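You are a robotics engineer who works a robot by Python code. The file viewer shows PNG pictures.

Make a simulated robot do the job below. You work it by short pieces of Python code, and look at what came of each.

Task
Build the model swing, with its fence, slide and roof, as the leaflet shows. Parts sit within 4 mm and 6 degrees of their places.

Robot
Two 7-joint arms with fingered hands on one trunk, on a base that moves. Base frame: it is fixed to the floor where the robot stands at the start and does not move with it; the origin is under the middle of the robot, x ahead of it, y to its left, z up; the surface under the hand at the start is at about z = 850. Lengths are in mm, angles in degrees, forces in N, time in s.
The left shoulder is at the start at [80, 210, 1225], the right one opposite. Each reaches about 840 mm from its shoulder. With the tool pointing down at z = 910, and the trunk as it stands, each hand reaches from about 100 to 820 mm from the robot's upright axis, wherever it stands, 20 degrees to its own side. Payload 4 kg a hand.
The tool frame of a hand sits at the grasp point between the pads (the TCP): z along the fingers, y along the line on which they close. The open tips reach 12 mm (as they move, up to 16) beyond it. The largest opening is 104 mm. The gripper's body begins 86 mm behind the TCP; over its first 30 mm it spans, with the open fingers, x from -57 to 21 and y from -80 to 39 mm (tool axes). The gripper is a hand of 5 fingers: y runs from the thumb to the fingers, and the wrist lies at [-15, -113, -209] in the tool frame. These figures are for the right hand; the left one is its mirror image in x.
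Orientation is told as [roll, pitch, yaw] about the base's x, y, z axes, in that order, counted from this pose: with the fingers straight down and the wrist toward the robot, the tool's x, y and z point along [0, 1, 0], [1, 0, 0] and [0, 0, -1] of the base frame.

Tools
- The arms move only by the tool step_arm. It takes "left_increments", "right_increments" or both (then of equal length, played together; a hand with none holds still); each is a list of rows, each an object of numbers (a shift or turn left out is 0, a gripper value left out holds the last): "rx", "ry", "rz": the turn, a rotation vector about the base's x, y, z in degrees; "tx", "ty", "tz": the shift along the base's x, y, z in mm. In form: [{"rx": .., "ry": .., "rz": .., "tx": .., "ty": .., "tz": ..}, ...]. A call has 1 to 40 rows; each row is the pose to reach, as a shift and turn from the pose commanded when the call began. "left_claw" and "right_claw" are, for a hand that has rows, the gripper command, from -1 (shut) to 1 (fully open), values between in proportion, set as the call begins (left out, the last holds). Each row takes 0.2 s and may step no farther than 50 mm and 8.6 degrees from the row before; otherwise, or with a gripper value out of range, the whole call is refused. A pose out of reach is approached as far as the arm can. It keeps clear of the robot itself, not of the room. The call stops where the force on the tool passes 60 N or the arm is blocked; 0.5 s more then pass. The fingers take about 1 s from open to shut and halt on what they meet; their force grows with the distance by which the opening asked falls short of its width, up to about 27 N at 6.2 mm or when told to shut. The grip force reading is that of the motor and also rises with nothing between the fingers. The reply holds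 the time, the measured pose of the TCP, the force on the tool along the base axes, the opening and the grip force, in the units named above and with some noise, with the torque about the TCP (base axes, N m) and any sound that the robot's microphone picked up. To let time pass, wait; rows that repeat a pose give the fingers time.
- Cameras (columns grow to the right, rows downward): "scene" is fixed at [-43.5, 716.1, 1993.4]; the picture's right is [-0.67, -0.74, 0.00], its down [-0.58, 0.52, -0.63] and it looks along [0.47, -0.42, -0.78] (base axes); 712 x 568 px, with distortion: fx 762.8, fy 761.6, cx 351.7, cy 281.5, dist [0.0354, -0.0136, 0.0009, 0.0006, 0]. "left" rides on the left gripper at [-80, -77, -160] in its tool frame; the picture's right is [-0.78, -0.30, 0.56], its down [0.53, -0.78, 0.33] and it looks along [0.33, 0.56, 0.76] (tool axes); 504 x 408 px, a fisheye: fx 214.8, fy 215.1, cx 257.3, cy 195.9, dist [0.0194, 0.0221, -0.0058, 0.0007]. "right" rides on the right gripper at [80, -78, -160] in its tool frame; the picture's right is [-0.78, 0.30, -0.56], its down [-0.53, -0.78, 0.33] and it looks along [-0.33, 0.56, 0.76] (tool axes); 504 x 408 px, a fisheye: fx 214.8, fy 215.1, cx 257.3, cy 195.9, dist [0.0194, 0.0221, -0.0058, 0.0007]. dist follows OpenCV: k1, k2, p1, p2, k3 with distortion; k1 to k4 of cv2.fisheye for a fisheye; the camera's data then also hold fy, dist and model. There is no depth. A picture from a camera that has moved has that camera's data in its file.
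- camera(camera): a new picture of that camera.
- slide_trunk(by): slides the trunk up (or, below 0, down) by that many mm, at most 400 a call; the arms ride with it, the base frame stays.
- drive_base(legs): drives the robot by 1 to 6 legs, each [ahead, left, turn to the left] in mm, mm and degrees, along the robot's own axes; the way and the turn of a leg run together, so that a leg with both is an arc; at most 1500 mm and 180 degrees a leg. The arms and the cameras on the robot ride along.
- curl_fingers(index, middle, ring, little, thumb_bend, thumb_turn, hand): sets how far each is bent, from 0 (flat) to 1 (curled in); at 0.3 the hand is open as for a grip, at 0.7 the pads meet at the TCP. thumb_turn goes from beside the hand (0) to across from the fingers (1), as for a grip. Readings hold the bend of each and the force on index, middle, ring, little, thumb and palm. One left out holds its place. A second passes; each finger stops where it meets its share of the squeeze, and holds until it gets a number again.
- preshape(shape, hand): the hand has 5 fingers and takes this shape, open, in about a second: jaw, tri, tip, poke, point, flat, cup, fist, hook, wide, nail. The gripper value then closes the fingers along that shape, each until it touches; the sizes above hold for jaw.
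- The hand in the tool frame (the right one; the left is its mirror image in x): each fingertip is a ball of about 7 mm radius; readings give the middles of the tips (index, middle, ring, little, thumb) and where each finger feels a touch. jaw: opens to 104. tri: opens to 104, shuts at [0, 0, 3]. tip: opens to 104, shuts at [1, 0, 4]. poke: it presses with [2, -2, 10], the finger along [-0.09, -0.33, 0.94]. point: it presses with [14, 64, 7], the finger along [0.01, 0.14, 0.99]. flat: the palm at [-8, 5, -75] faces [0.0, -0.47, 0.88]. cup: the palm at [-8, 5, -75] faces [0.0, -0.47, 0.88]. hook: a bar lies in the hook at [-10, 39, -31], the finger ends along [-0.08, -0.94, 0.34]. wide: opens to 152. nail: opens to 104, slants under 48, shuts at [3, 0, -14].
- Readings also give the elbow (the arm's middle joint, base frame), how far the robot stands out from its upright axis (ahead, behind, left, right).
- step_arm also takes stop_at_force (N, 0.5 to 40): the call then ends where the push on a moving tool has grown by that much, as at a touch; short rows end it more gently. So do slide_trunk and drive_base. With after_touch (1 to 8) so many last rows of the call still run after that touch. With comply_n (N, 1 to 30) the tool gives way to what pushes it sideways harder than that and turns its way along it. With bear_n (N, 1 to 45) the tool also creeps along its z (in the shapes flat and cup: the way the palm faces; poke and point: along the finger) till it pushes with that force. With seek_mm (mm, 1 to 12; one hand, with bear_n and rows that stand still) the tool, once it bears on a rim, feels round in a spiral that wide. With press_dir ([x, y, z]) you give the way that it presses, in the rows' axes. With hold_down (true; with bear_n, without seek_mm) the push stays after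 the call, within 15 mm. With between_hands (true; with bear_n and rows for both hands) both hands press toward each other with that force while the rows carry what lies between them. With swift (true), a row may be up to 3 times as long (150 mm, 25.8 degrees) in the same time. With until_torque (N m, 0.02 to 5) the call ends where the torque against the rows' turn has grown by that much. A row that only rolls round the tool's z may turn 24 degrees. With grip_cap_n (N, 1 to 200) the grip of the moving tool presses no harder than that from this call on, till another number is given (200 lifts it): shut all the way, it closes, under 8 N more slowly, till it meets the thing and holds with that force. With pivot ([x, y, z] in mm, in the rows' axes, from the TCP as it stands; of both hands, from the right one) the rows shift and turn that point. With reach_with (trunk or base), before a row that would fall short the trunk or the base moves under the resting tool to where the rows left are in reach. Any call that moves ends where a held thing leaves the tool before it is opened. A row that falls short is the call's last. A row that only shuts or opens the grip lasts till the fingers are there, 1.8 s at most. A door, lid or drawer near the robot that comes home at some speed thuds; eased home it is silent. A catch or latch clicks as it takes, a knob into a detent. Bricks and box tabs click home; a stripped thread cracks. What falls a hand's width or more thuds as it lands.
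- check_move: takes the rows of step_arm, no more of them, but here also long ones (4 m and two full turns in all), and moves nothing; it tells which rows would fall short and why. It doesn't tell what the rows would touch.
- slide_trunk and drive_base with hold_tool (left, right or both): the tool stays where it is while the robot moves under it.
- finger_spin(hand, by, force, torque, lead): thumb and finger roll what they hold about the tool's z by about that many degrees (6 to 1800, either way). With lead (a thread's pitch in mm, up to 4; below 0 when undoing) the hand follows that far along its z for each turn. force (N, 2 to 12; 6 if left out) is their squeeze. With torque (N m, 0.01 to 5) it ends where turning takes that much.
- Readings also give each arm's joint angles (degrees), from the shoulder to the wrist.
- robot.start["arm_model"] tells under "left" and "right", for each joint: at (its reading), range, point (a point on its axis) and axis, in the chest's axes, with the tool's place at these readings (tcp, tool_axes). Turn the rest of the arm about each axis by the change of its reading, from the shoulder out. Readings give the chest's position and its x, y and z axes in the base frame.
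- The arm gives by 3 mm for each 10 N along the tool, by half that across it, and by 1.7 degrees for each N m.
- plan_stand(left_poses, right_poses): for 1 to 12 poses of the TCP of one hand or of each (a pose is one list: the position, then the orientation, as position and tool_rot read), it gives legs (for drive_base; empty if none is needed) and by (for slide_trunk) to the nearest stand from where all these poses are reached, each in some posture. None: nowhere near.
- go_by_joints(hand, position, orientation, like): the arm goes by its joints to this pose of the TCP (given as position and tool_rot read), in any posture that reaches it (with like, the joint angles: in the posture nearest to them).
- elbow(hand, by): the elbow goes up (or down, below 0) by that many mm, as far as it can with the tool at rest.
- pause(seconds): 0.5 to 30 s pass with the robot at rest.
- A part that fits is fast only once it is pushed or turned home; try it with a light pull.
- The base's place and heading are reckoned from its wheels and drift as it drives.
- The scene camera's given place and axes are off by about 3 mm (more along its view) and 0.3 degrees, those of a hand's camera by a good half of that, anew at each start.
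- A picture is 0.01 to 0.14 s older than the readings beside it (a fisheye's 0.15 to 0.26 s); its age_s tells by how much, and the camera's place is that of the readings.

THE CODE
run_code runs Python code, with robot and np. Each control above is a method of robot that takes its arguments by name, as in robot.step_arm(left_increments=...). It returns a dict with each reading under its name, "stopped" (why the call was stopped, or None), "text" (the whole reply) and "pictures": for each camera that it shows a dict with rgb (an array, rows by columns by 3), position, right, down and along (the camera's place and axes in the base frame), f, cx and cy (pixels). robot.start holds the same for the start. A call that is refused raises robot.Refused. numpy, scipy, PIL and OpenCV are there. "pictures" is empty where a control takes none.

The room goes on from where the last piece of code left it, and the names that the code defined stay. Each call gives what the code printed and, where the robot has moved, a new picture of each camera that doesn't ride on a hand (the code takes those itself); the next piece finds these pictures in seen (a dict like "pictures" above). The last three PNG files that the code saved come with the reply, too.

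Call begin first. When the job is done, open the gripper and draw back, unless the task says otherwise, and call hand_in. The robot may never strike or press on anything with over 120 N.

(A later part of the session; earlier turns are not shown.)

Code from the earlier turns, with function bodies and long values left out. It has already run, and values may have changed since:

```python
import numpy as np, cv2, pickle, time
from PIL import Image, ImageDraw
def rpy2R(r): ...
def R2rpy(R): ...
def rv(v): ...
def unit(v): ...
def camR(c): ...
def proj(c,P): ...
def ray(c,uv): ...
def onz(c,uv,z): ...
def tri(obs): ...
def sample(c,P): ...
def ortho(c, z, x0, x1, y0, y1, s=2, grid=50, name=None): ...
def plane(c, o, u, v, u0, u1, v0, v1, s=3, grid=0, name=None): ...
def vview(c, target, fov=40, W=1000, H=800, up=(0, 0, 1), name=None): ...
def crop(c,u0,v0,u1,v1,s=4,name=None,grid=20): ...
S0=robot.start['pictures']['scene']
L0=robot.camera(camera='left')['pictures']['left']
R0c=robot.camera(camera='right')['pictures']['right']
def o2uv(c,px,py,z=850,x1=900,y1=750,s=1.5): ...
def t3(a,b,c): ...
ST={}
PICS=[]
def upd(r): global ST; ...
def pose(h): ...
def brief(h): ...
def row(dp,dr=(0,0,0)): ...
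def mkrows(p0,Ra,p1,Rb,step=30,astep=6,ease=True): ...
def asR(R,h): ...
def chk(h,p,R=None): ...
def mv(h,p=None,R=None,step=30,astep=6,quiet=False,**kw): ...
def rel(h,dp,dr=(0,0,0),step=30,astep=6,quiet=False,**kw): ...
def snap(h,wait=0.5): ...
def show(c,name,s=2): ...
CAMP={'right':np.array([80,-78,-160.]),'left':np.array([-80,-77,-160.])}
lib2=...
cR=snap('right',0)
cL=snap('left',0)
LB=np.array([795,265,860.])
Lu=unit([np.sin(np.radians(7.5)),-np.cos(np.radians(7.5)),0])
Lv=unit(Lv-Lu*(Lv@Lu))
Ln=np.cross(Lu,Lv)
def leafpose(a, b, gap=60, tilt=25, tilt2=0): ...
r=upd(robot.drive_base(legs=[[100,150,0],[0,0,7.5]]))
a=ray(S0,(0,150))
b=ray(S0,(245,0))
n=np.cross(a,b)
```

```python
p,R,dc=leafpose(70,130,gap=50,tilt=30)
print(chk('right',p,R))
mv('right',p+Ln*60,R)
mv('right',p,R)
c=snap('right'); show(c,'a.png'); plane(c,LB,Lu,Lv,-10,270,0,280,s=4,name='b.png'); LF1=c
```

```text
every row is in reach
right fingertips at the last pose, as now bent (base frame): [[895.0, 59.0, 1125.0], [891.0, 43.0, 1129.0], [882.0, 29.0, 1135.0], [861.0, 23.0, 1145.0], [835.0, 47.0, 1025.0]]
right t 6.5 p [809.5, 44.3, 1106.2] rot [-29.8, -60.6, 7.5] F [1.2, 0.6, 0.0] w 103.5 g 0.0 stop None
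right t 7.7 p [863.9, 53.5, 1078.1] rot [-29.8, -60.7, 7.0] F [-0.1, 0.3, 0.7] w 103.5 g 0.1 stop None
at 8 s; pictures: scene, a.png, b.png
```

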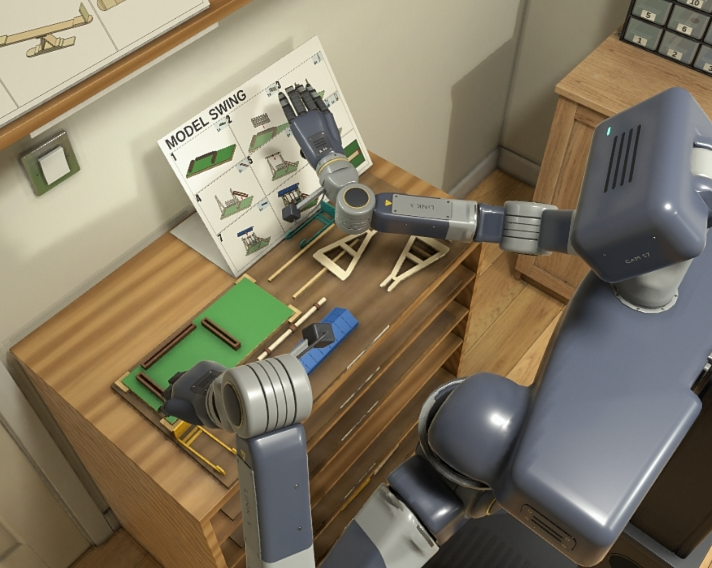

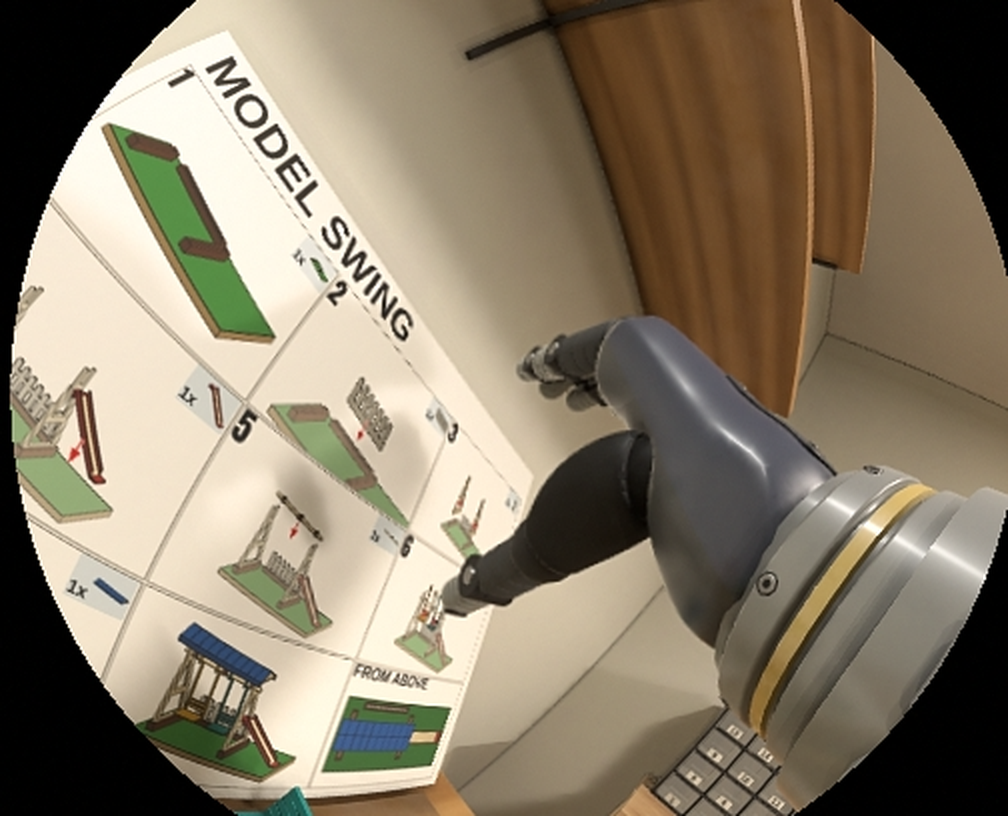

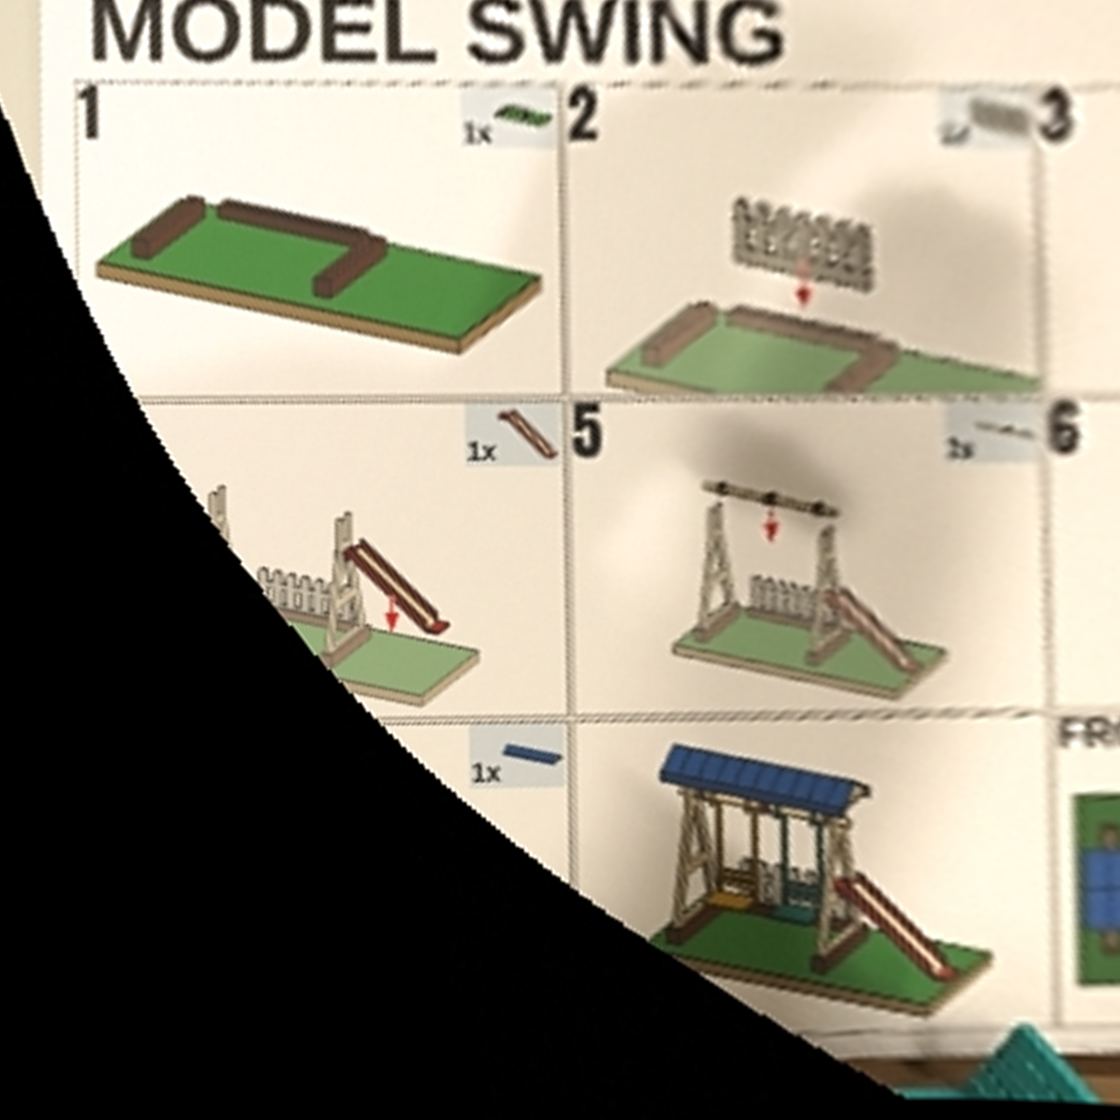

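```python
LFs=[]
def leafshot(a,b,gap=28,tilt=35):
    p,R,dc=leafpose(a,b,gap=gap,tilt=tilt)
    t=chk('right',p,R)
    if not t.startswith('every'): print(t); return None
    mv('right',p,R,step=25,quiet=True)
    c=snap('right'); LFs.append(c); return c
c1=leafshot(20,120); 
if c1: plane(c1,LB,Lu,Lv,10,140,10,190,s=7,name='a.png')
c2=leafshot(140,65); 
if c2: plane(c2,LB,Lu,Lv,135,265,10,190,s=7,name='b.png')
c3=leafshot(270,120); 
if c3: plane(c3,LB,Lu,Lv,260,395,95,270,s=7,name='c.png')
brief('right')
```

```text
right t 14.8 p [904.9, -151.6, 1056.7] rot [-34.8, -60.7, 7.5] F [0.1, -0.2, -0.3] w 103.5 g 0.0 stop None
at 15 s; pictures: scene, a.png, b.png, c.png
```

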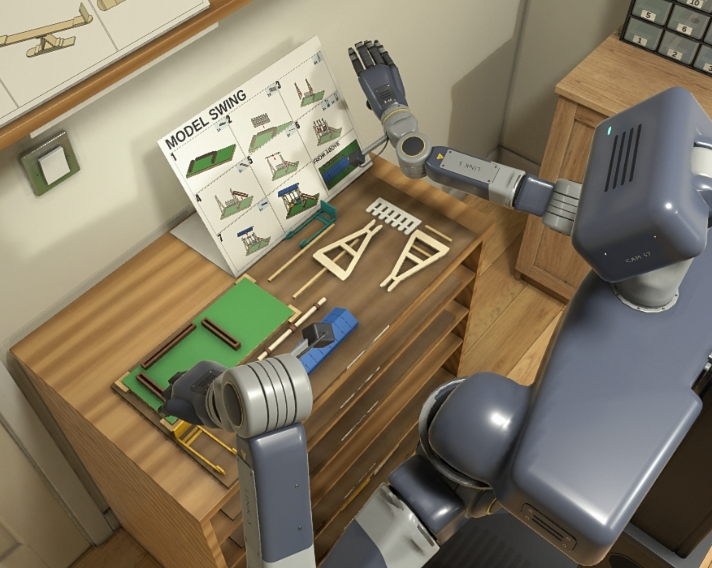

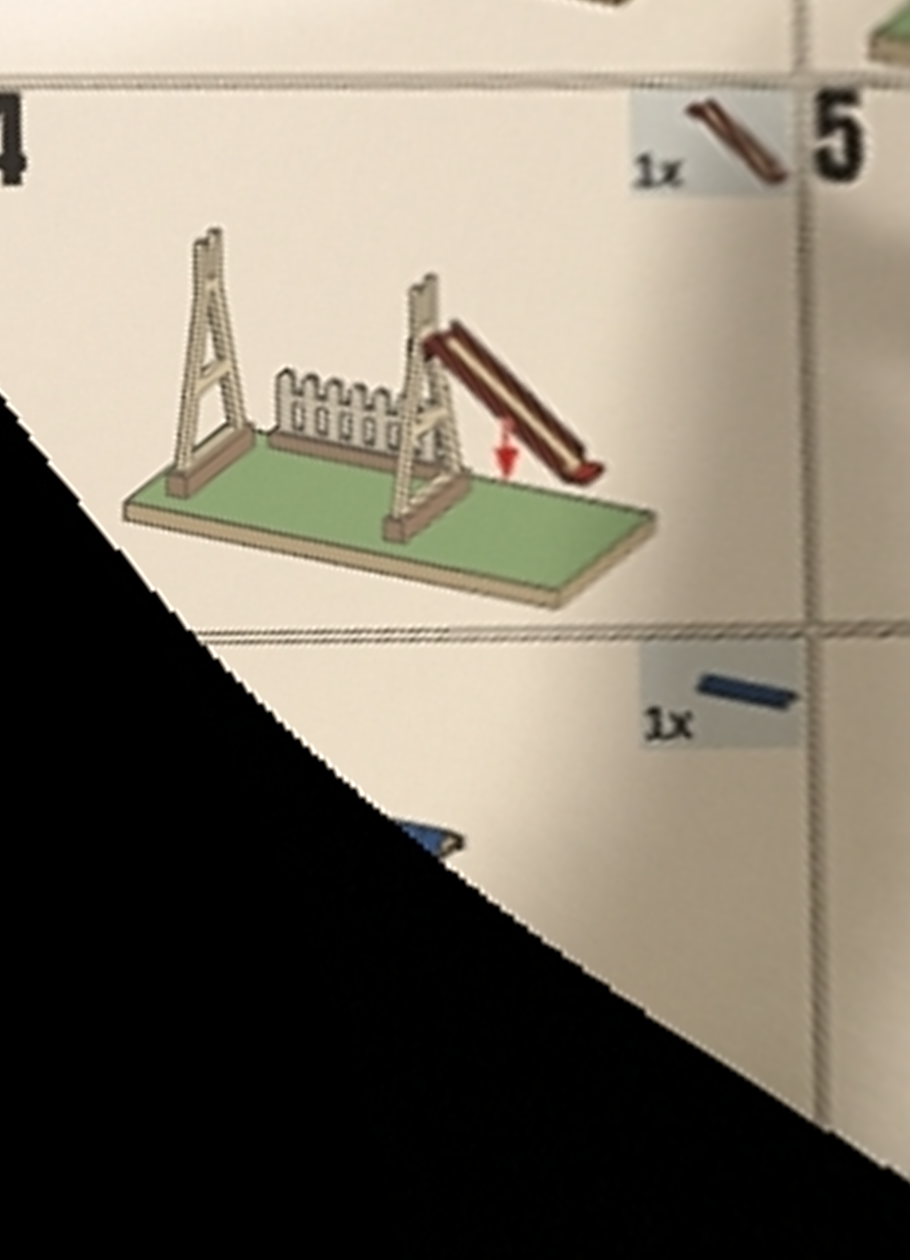

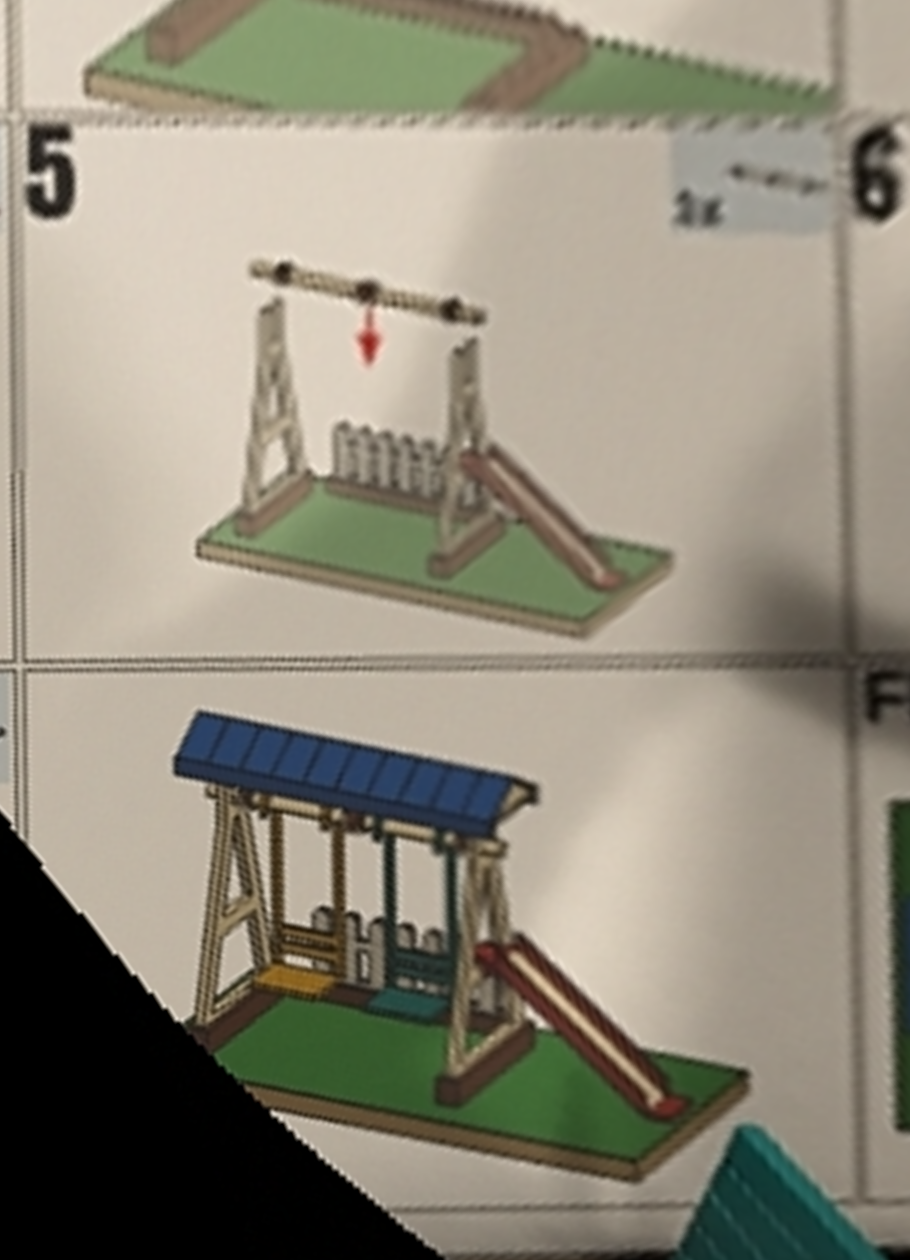

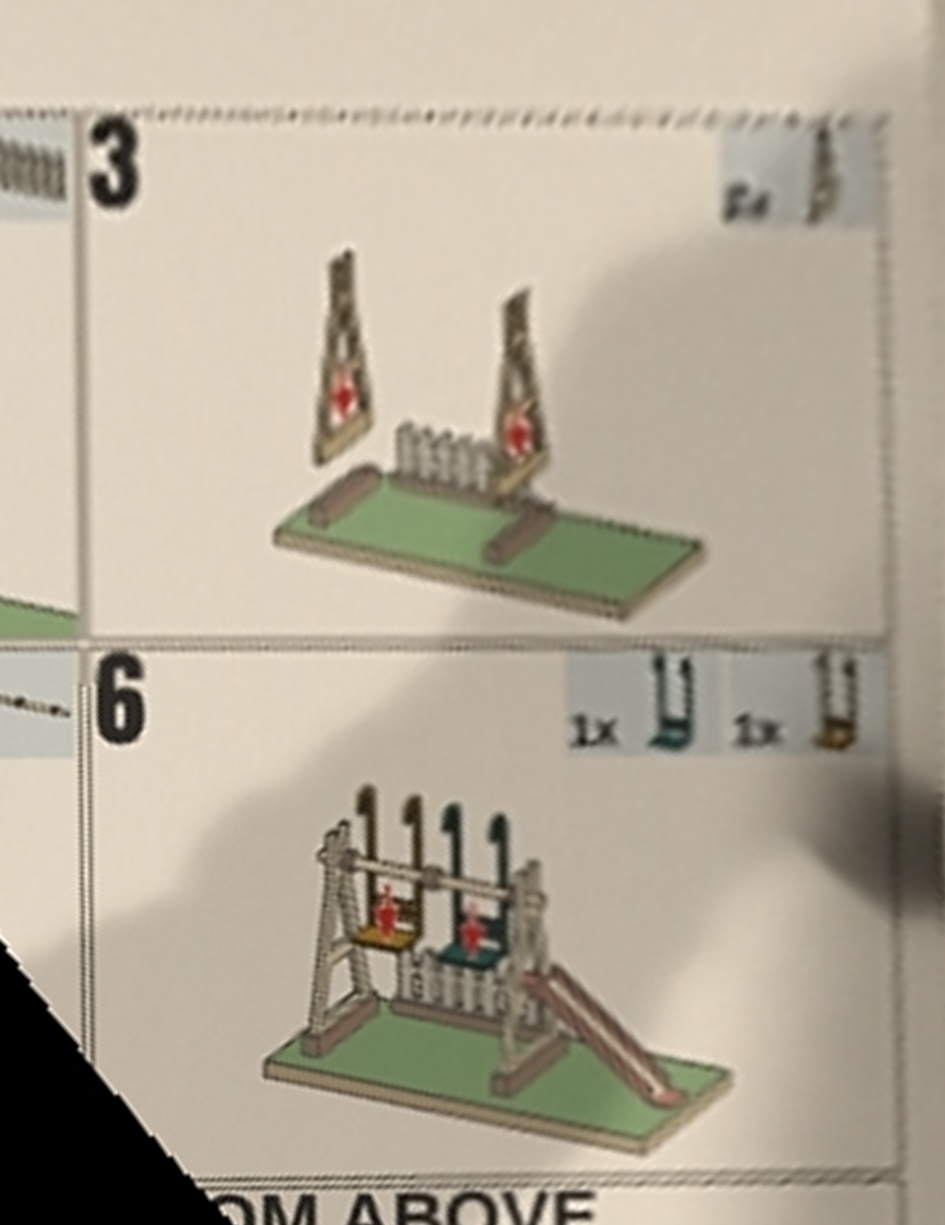

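```python
c4=leafshot(240,60); 
if c4: plane(c4,LB,Lu,Lv,260,395,5,105,s=8,name='a.png')
c5=leafshot(160,180); 
if c5: plane(c5,LB,Lu,Lv,130,265,180,275,s=8,name='b.png')
c6=leafshot(-20,55,gap=35,tilt=30); 
if c6: plane(c6,LB,Lu,Lv,10,140,5,105,s=8,name='c.png')
brief('right')
```

```text
right t 23.3 p [825.2, 139.8, 1003.1] rot [-30.2, -60.4, 7.9] F [-0.3, -0.1, 0.6] w 103.5 g 0.0 stop None
at 23 s; pictures: scene, a.png, b.png, c.png
```

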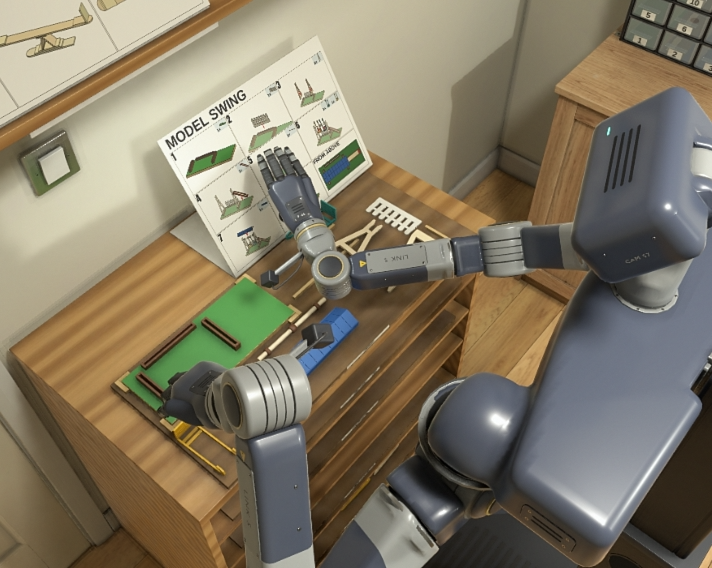

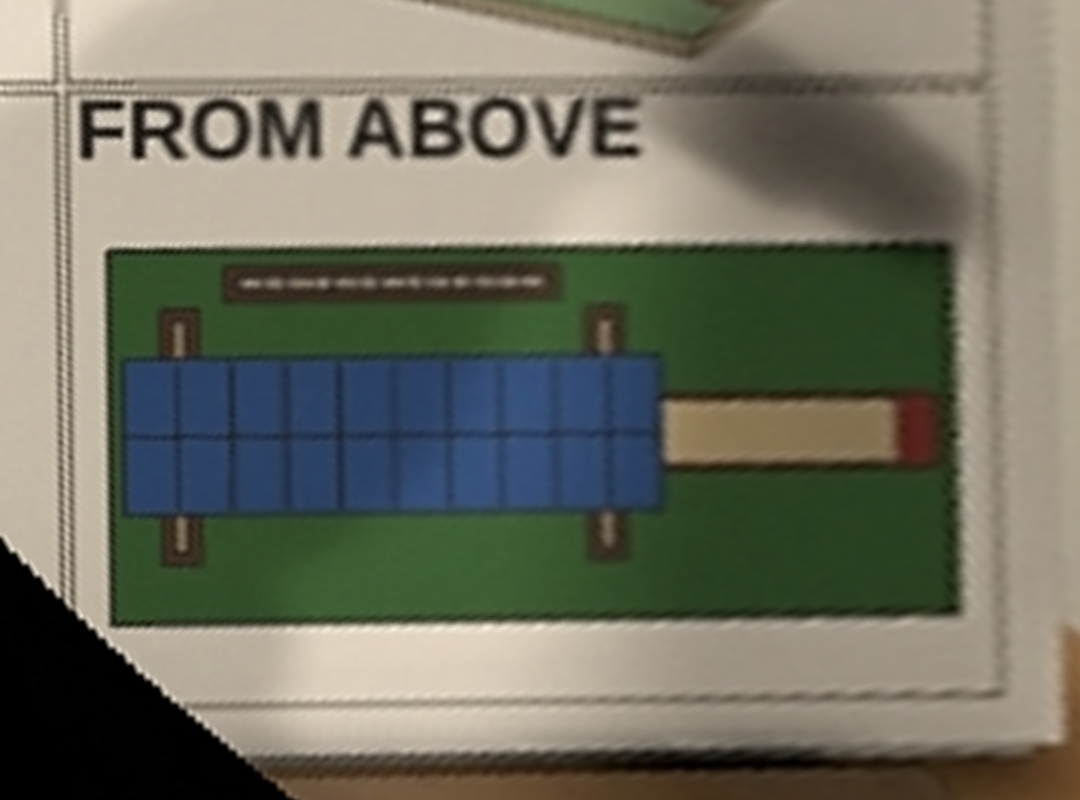

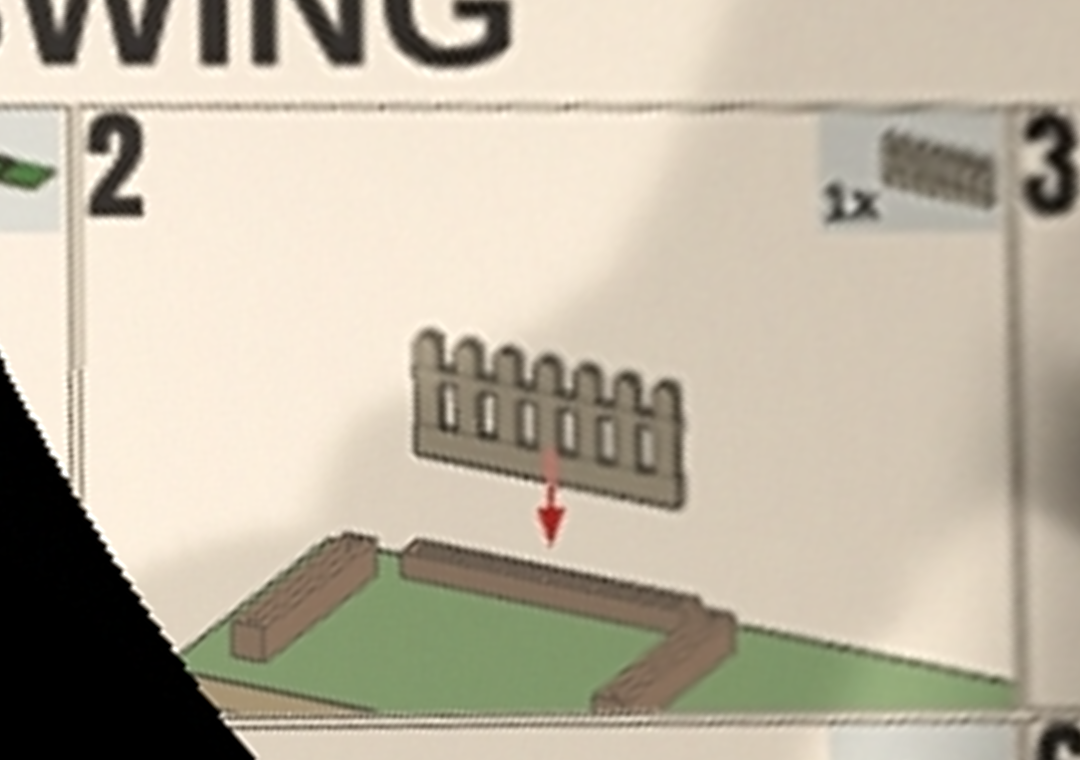

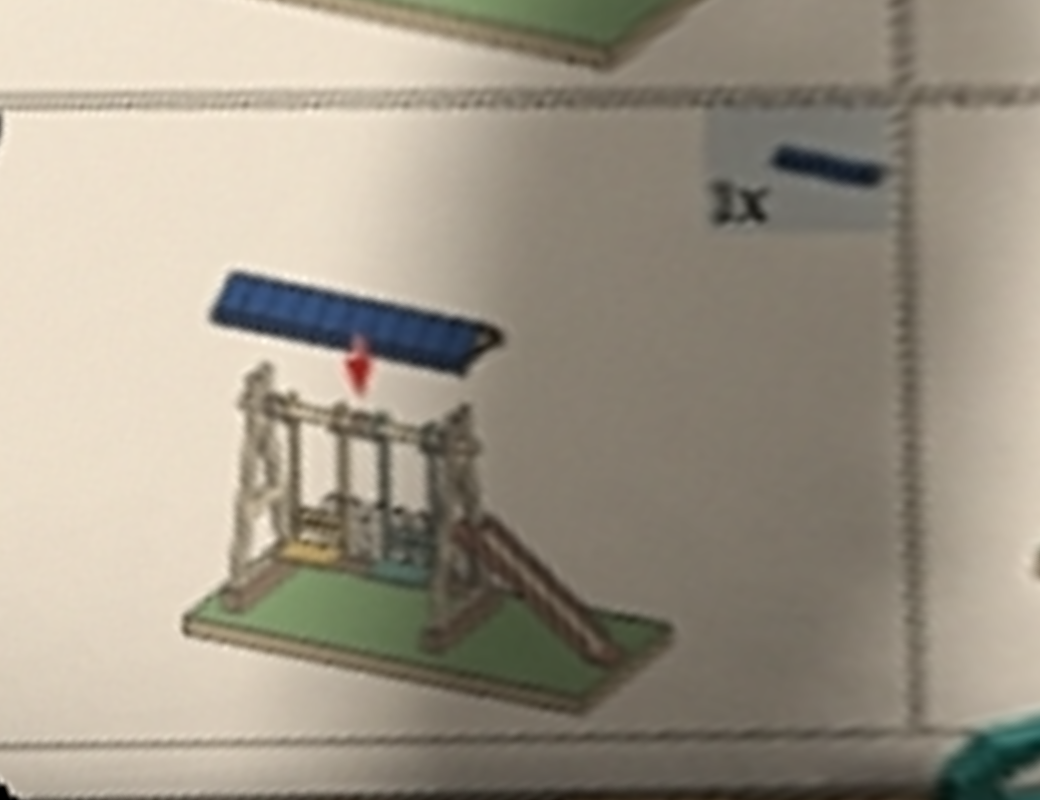

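```python
lib3 = r'''
TH=8.0
BW=rv([0,0,TH]); WB=BW.T
def toW(c):
    c=dict(c)
    for k in('position','right','down','along'): c[k]=WB@np.array(c[k],float)
    return c
def pose(h): return WB@np.array(ST[h+'_position'],float), WB@rpy2R(ST[h+'_tool_rot'])
def force(h): return WB@np.array(ST[h+'_force'],float)
def brief(h):
    p,R=pose(h)
    print(h,'t',ST['time_s'],'p',np.round(p,1),'rot',np.round(R2rpy(R),1),'F',np.round(force(h),1),'w',ST[h+'_gripper_width'],'g',ST[h+'_grasp_force'],'stop',ST.get('stopped'))
def row(dp,dr=(0,0,0)):
    dp=BW@np.array(dp,float); dr=BW@np.array(dr,float)
    return dict(tx=float(dp[0]),ty=float(dp[1]),tz=float(dp[2]),rx=float(dr[0]),ry=float(dr[1]),rz=float(dr[2]))
CAL={}
def applycal(c):
    if 'raw' not in c: c['raw']=(c['position'].copy(),camR(c))
    p,R=c['raw']
    if c['name'] in CAL:
        x=CAL[c['name']]
        p=p+R@x[:3]; R=R@rv(x[3:6])
    c['position']=p; c['right'],c['down'],c['along']=R.T
    return c
def snap(h,wait=0.5):
    if wait: upd(robot.pause(seconds=wait))
    r=robot.camera(camera=h); c=toW(r['pictures'][h]); c['name']=h
    if h!='scene':
        c['tp'],c['tR']=pose(h); c['tips']=np.array(ST[h+'_fingertips'])
    c['t']=ST['time_s']; c['id']=len(PICS)
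    PICS.append(c); return applycal(c)
def gj(h,p,R,like=None):
    R=asR(R,h); kw={} if like is None else dict(like=[float(a) for a in like])
    r=upd(robot.go_by_joints(hand=h,position=[float(a) for a in BW@np.array(p,float)],orientation=[float(a) for a in R2rpy(BW@R)],**kw)); brief(h); return r
def ok(h,p,R=None):
    t=chk(h,p,R)
    if not t.startswith('every'): print(t.split('\n')[0]); return False
    return True
def go(h,p,R=None,**kw):
    if not ok(h,p,R): raise RuntimeError('unreachable')
    return mv(h,p,R,**kw)
np.set_printoptions(precision=2,suppress=True,linewidth=150)
'''
open('lib3.py','w').write(lib3); exec(lib3)
OLD=[toW(c) for c in PICS]; PICS=[]
for c in OLD[2:]:
    c['tp']=WB@c['tp']; c['tR']=WB@c['tR']; c['id']=len(PICS); PICS.append(applycal(c))
S0w=toW(S0); S0w['name']='scene'
brief('right'); brief('left')
p,R=pose('right')
mv('right',p+[-70,0,40])
go('right',[720,-130,1000],[0,0,0])
c=snap('right'); show(c,'a.png')
for i in range(3): print(snap('right',0.5)['position'], pose('right')[0])
ortho(c,862,520,880,-250,200,s=3,name='b.png')
```

```text
right t 23.3 p [ 836.6   23.6 1003.1] rot [-30.2 -60.4  -0.1] F [-0.3 -0.1  0.6] w 103.5 g 0.0 stop None
left t 23.3 p [ 467.5  476.4 1171. ] rot [-0.2  0.2 -0.3] F [-0.6 -0.1  0.8] w 103.7 g 0.1 stop None
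right t 24.4 p [ 768.    24.5 1043.4] rot [-30.1 -60.4  -0.1] F [-0.   0.5 -1.1] w 103.5 g 0.0 stop None
right t 27.4 p [ 718.8 -132.6  999.3] rot [-0.1  0.  -0.2] F [-0.2 -0.1 -0.7] w 103.5 g 0.0 stop None
[ 641.9   -51.34 1158.7 ] [ 718.71 -132.82  999.4 ]
[ 641.9   -51.34 1158.7 ] [ 718.71 -132.82  999.4 ]
[ 641.9   -51.34 1158.7 ] [ 718.7  -132.92  999.4 ]
at 29 s; pictures: scene, a.png, b.png
```

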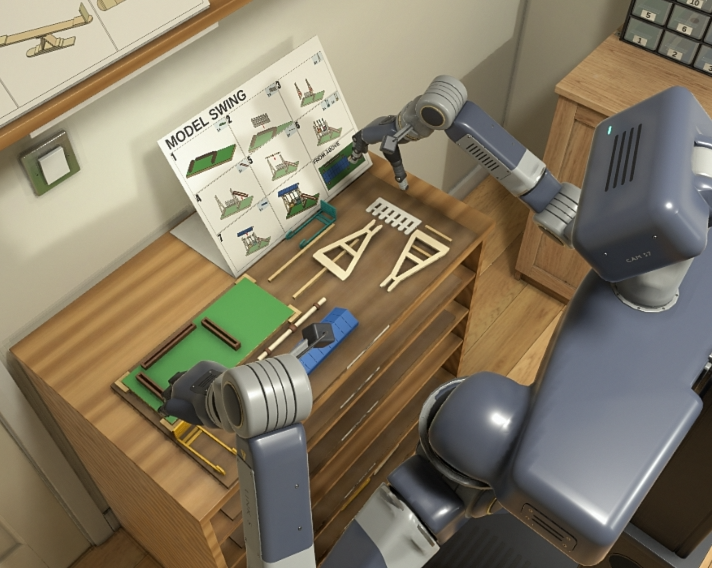

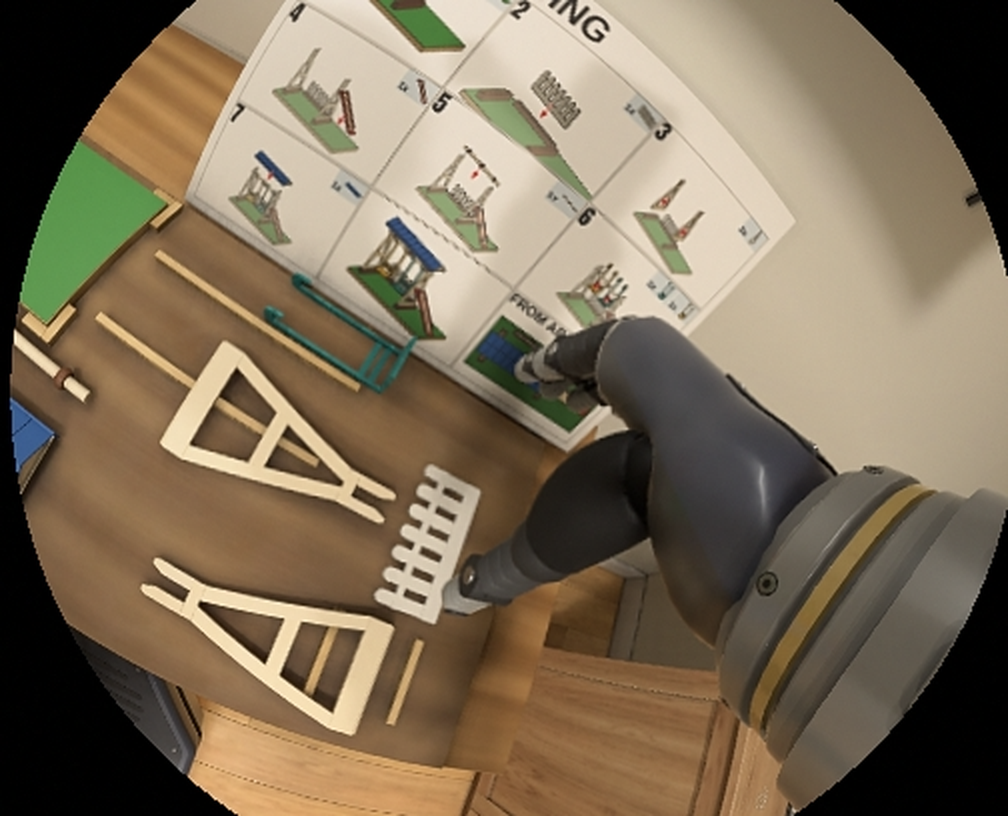

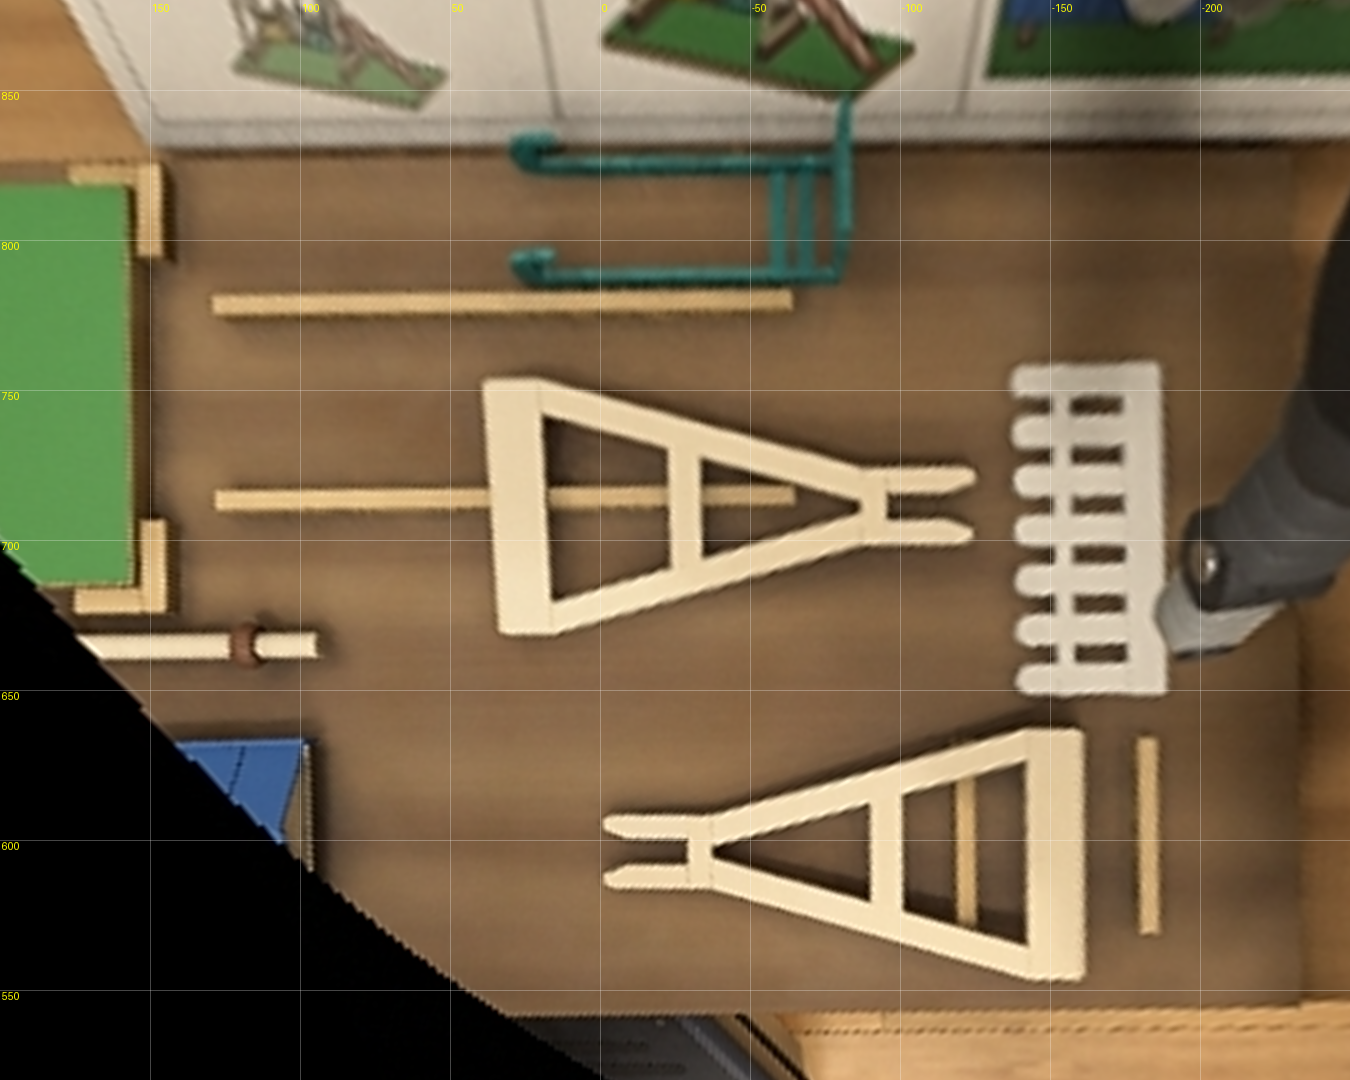

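```python
V={}
V['r0']=c
def view(h,name,p,R):
    if not ok(h,p,R): return None
    mv(h,p,R,quiet=True); c=snap(h,0.6); V[name]=c; return c
view('right','r1',[690,-220,950],[-20,0,0])
view('right','r2',[720,-120,950],[-25,0,0])
view('right','r3',[720,-60,960],[0,-25,30])
view('right','r4',[680,-60,960],[0,10,-35])
view('right','r5',[740,20,960],[-25,0,0])
brief('right')
ims=[Image.fromarray(V[k]['rgb']) for k in V]
W=Image.new('RGB',(504*3,408*2))
for i,im in enumerate(ims): W.paste(im,(504*(i%3),408*(i//3)))
W.save('a.png')
```

```text
right t 43.9 p [739.1  21.4 960.2] rot [-24.9   0.3  -0.1] F [ 0.   0.3 -0.1] w 103.5 g 0.1 stop None
at 44 s; pictures: scene, a.png
```

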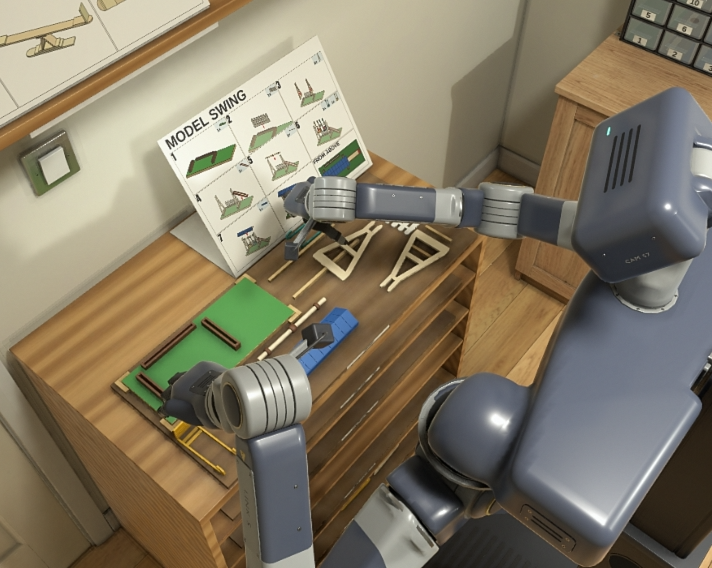

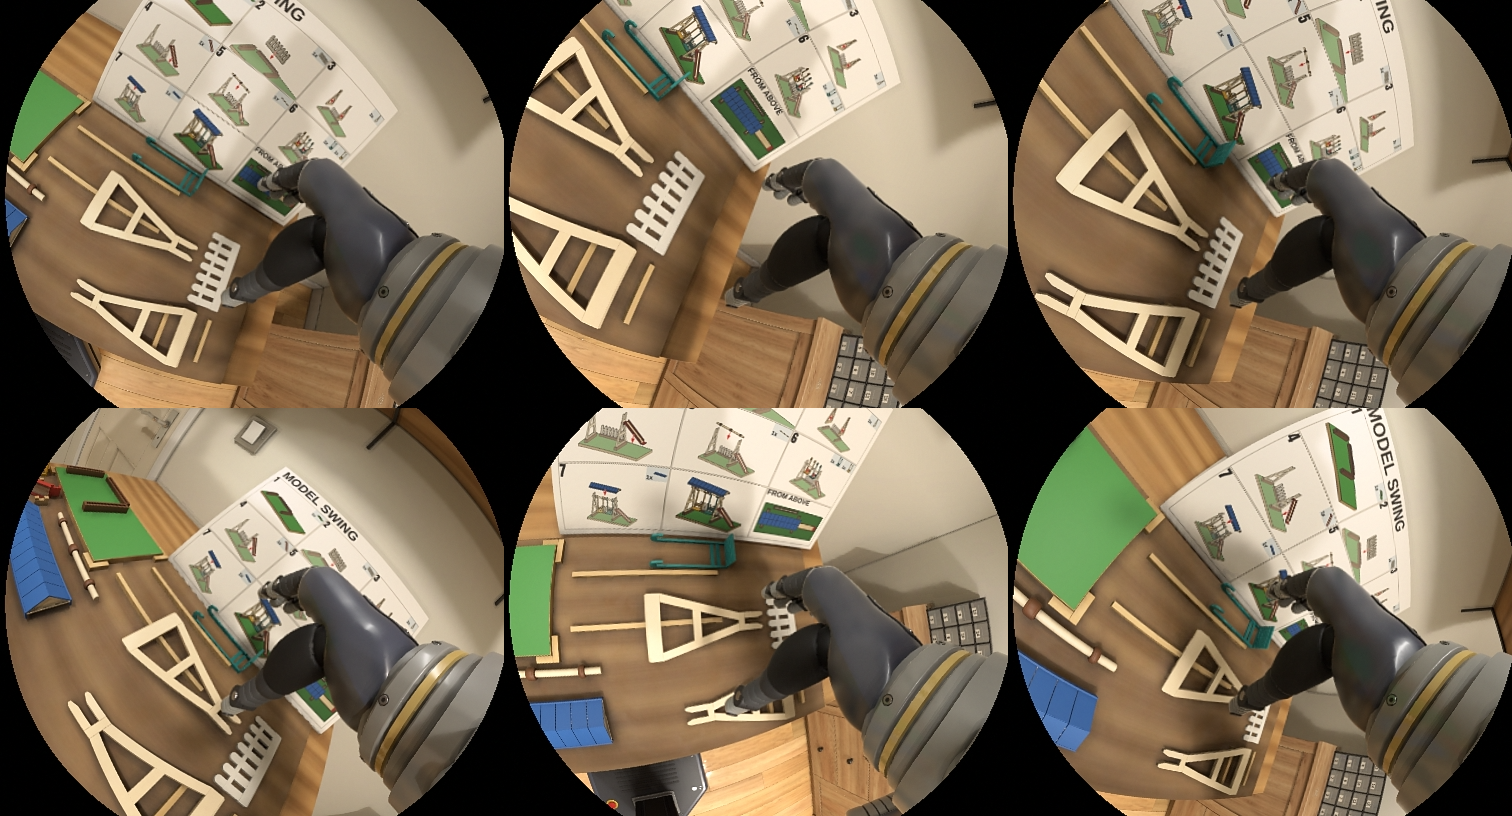

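```python
view('right','r6',[680,90,960],[-25,0,0])
view('right','r7',[760,170,980],[-20,0,0])
view('right','r8',[740,150,980],[0,-20,35])
# park right
mv('right',[620,-150,1080],[0,0,0])
view('left','l0',[720,420,1020],[0,0,0])
view('left','l1',[690,500,960],[25,0,0])
view('left','l2',[790,470,980],[25,0,0])
view('left','l3',[780,340,980],[20,0,0])
view('left','l4',[720,330,980],[0,-25,-30])
view('left','l5',[650,340,980],[0,10,35])
brief('left')
def sheet(keys,name):
    n=len(keys); W=Image.new('RGB',(504*3,408*((n+2)//3)))
    for i,k in enumerate(keys): W.paste(Image.fromarray((V[k] if isinstance(k,str) else k)['rgb']),(504*(i%3),408*(i//3)))
    W.save(name)
sheet([k for k in ['r6','r7','r8','l0','l1','l2','l3','l4','l5'] if k in V],'a.png')
```

```text
right t 54.4 p [ 618.9 -150.1 1078.7] rot [ 0.2 -0.4 -0.2] F [-0.5  0.6  0.4] w 103.5 g 0.0 stop None
left t 71.5 p [649.9 338.5 980.1] rot [-0.1 10.1 35.3] F [ 0.7 -0.7  0.2] w 103.7 g 0.1 stop None
at 71 s; pictures: scene, a.png
```

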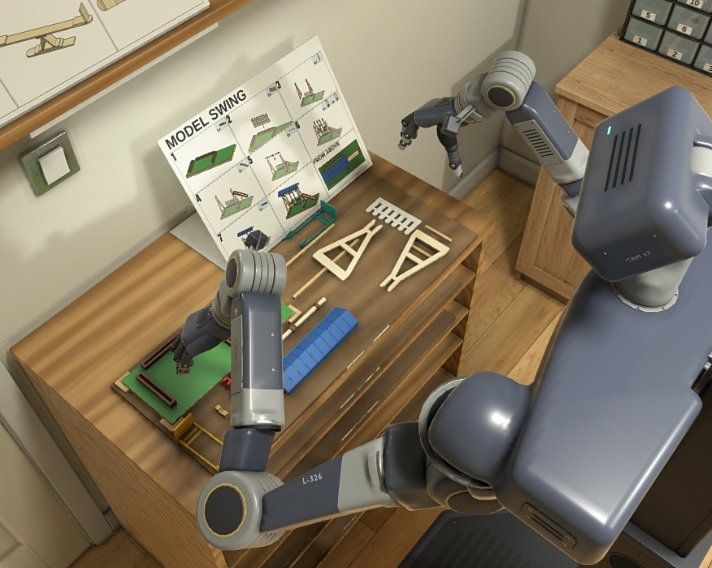

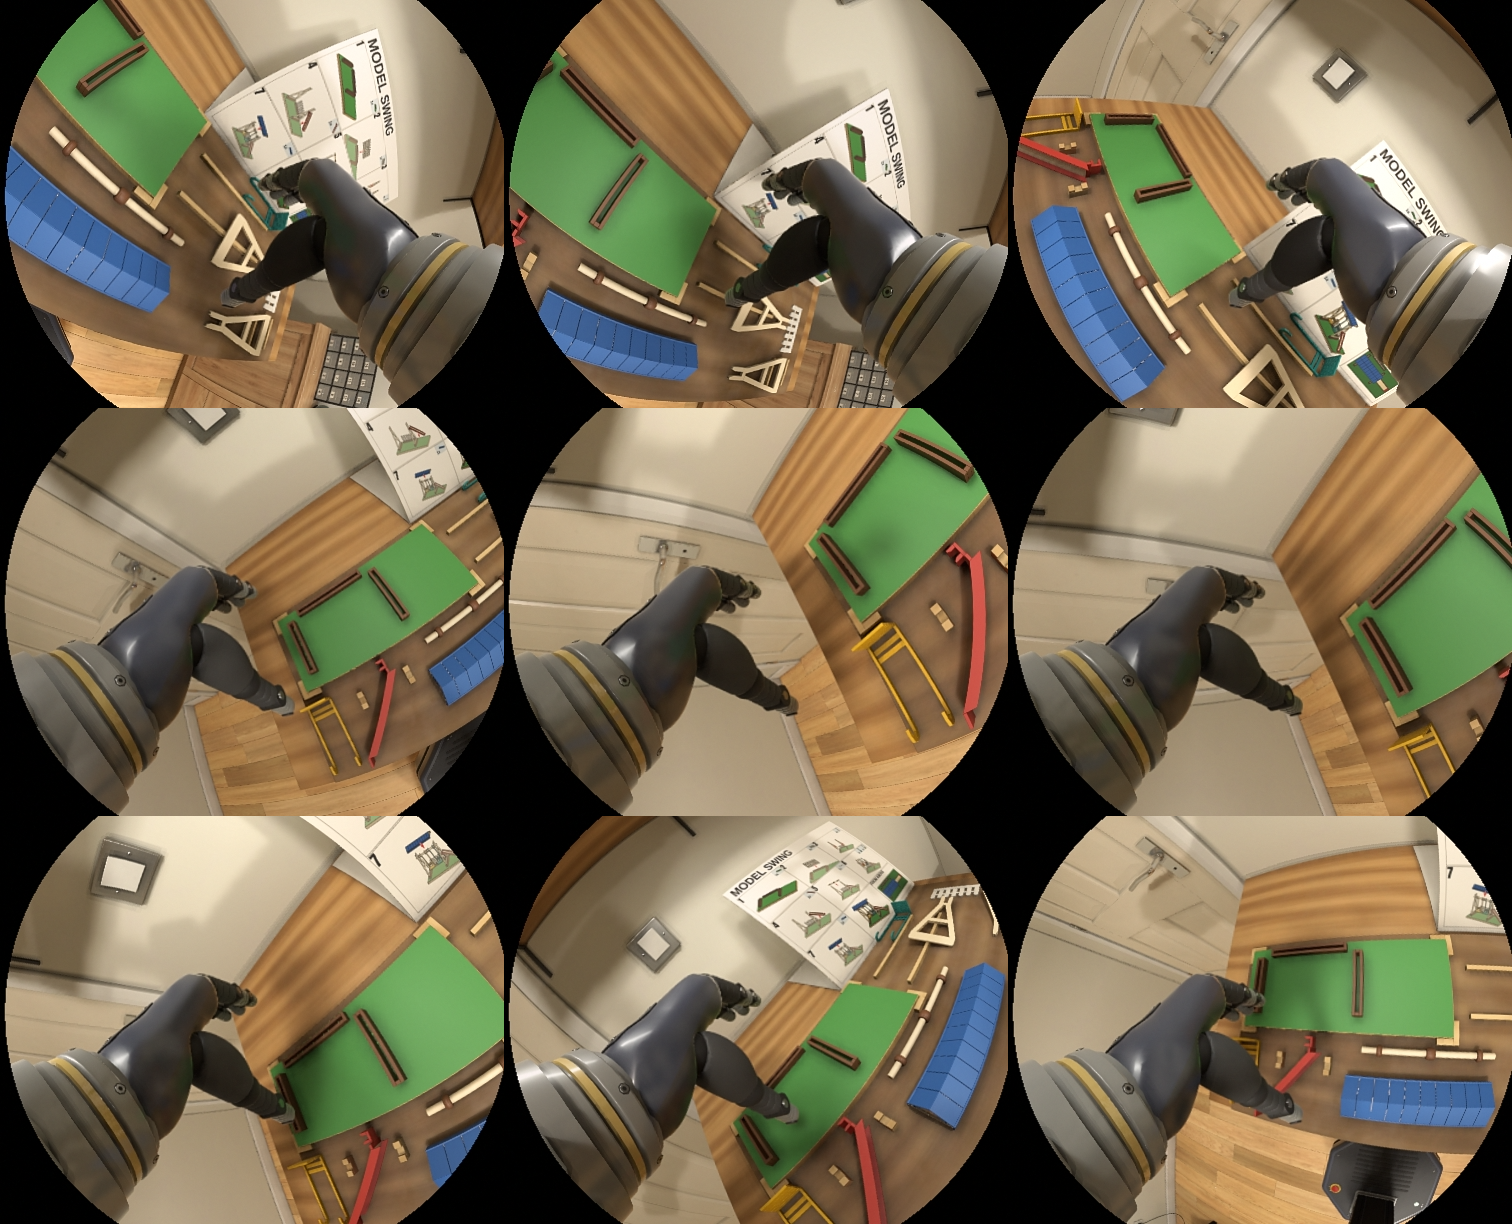

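```python
mv('right',[560,-260,1100],[0,0,0],quiet=True)
view('left','l6',[720,170,1020],[0,0,0])
view('left','l7',[760,150,1020],[10,-40,0])
view('left','l8',[790,160,1050],[30,-60,0])
view('left','l9',[720,120,1000],[0,-15,-35])
view('left','l10',[700,140,1000],[0,5,30])
mv('left',[600,400,1100],[0,0,0])
sheet([k for k in ['l6','l7','l8','l9','l10'] if k in V],'a.png')
LBw=WB@LB; Luw=WB@Lu; Lvw=WB@Lv; Lnw=WB@Ln
from scipy.optimize import least_squares
def rect(c,s=2):
    us=np.arange(int(400*s))/s; vs=300-np.arange(int(300*s))/s
    U,Vv=np.meshgrid(us,vs); P=LBw+U[...,None]*Luw+Vv[...,None]*Lvw
    uv=proj(c,P); g=cv2.cvtColor(sample(c,P),cv2.COLOR_RGB2GRAY).astype(np.float32)
    valid=(uv[...,0]>3)&(uv[...,0]<500)&(uv[...,1]>3)&(uv[...,1]<404)&(np.hypot(uv[...,0]-257,uv[...,1]-196)<243)
    res=np.minimum(np.linalg.norm(np.gradient(uv,axis=0),axis=-1),np.linalg.norm(np.gradient(uv,axis=1),axis=-1))*s
    g=cv2.GaussianBlur(g,(0,0),1.5); g=g-cv2.GaussianBlur(g,(0,0),10)
    return g,valid,res
cams=[c for c in PICS if c['name'] in('left','right')]
seenpos=[]; cams2=[]
for c in cams:
    if all(np.linalg.norm(c['position']-q)>1 for q in seenpos): seenpos.append(c['position']); cams2.append(c)
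cams=cams2
RE=[rect(c) for c in cams]
ref=[i for i,c in enumerate(cams) if c is V['r0']][0]
tracks=[]
for refi in [ref,[i for i,c in enumerate(cams) if c is V['l7']][0]]:
  g0,v0,r0=RE[refi]
  pts=cv2.goodFeaturesToTrack(g0,120,0.03,22,mask=cv2.erode(v0.astype(np.uint8),np.ones((61,61))),blockSize=15)[:,0].astype(int)
  for x,y in pts:
    h=20; m=18
    if x<h+m or y<h+m or x>800-h-m-1 or y>600-h-m-1: continue
    T=g0[y-h:y+h+1,x-h:x+h+1]; tr=[]
    for i,(g,v,rs) in enumerate(RE):
        if not v[y-h-m:y+h+m+1,x-h-m:x+h+m+1].all() or rs[y,x]<0.4: continue
        M=cv2.matchTemplate(g[y-h-m:y+h+m+1,x-h-m:x+h+m+1],T,cv2.TM_CCOEFF_NORMED)
        j,k=np.unravel_index(M.argmax(),M.shape)
        if M[j,k]<0.88 or j in(0,2*m) or k in(0,2*m): continue
        dy=.5*(M[j-1,k]-M[j+1,k])/(M[j-1,k]-2*M[j,k]+M[j+1,k]); dx=.5*(M[j,k-1]-M[j,k+1])/(M[j,k-1]-2*M[j,k]+M[j,k+1])
        P=LBw+(x+k-m+dx)/2*Luw+(300-(y+j-m+dy)/2)*Lvw
        tr.append((i,proj(cams[i],P)))
    if len(tr)>=4: tracks.append(((x/2,300-y/2),tr))
print(len(tracks),np.bincount([i for _,t in tracks for i,_ in t]))
```

```text
left t 91.6 p [ 600.4  402.5 1100.1] rot [0.5 0.3 0.3] F [0.4 0.4 0.1] w 103.7 g 0.0 stop None
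176 [ 56  24  40  14   7  29  13 157  41 112 117 104  63  26   0  25   0   0   0   1   0   0 126 156  78  92  87]
at 92 s; pictures: scene, a.png
```

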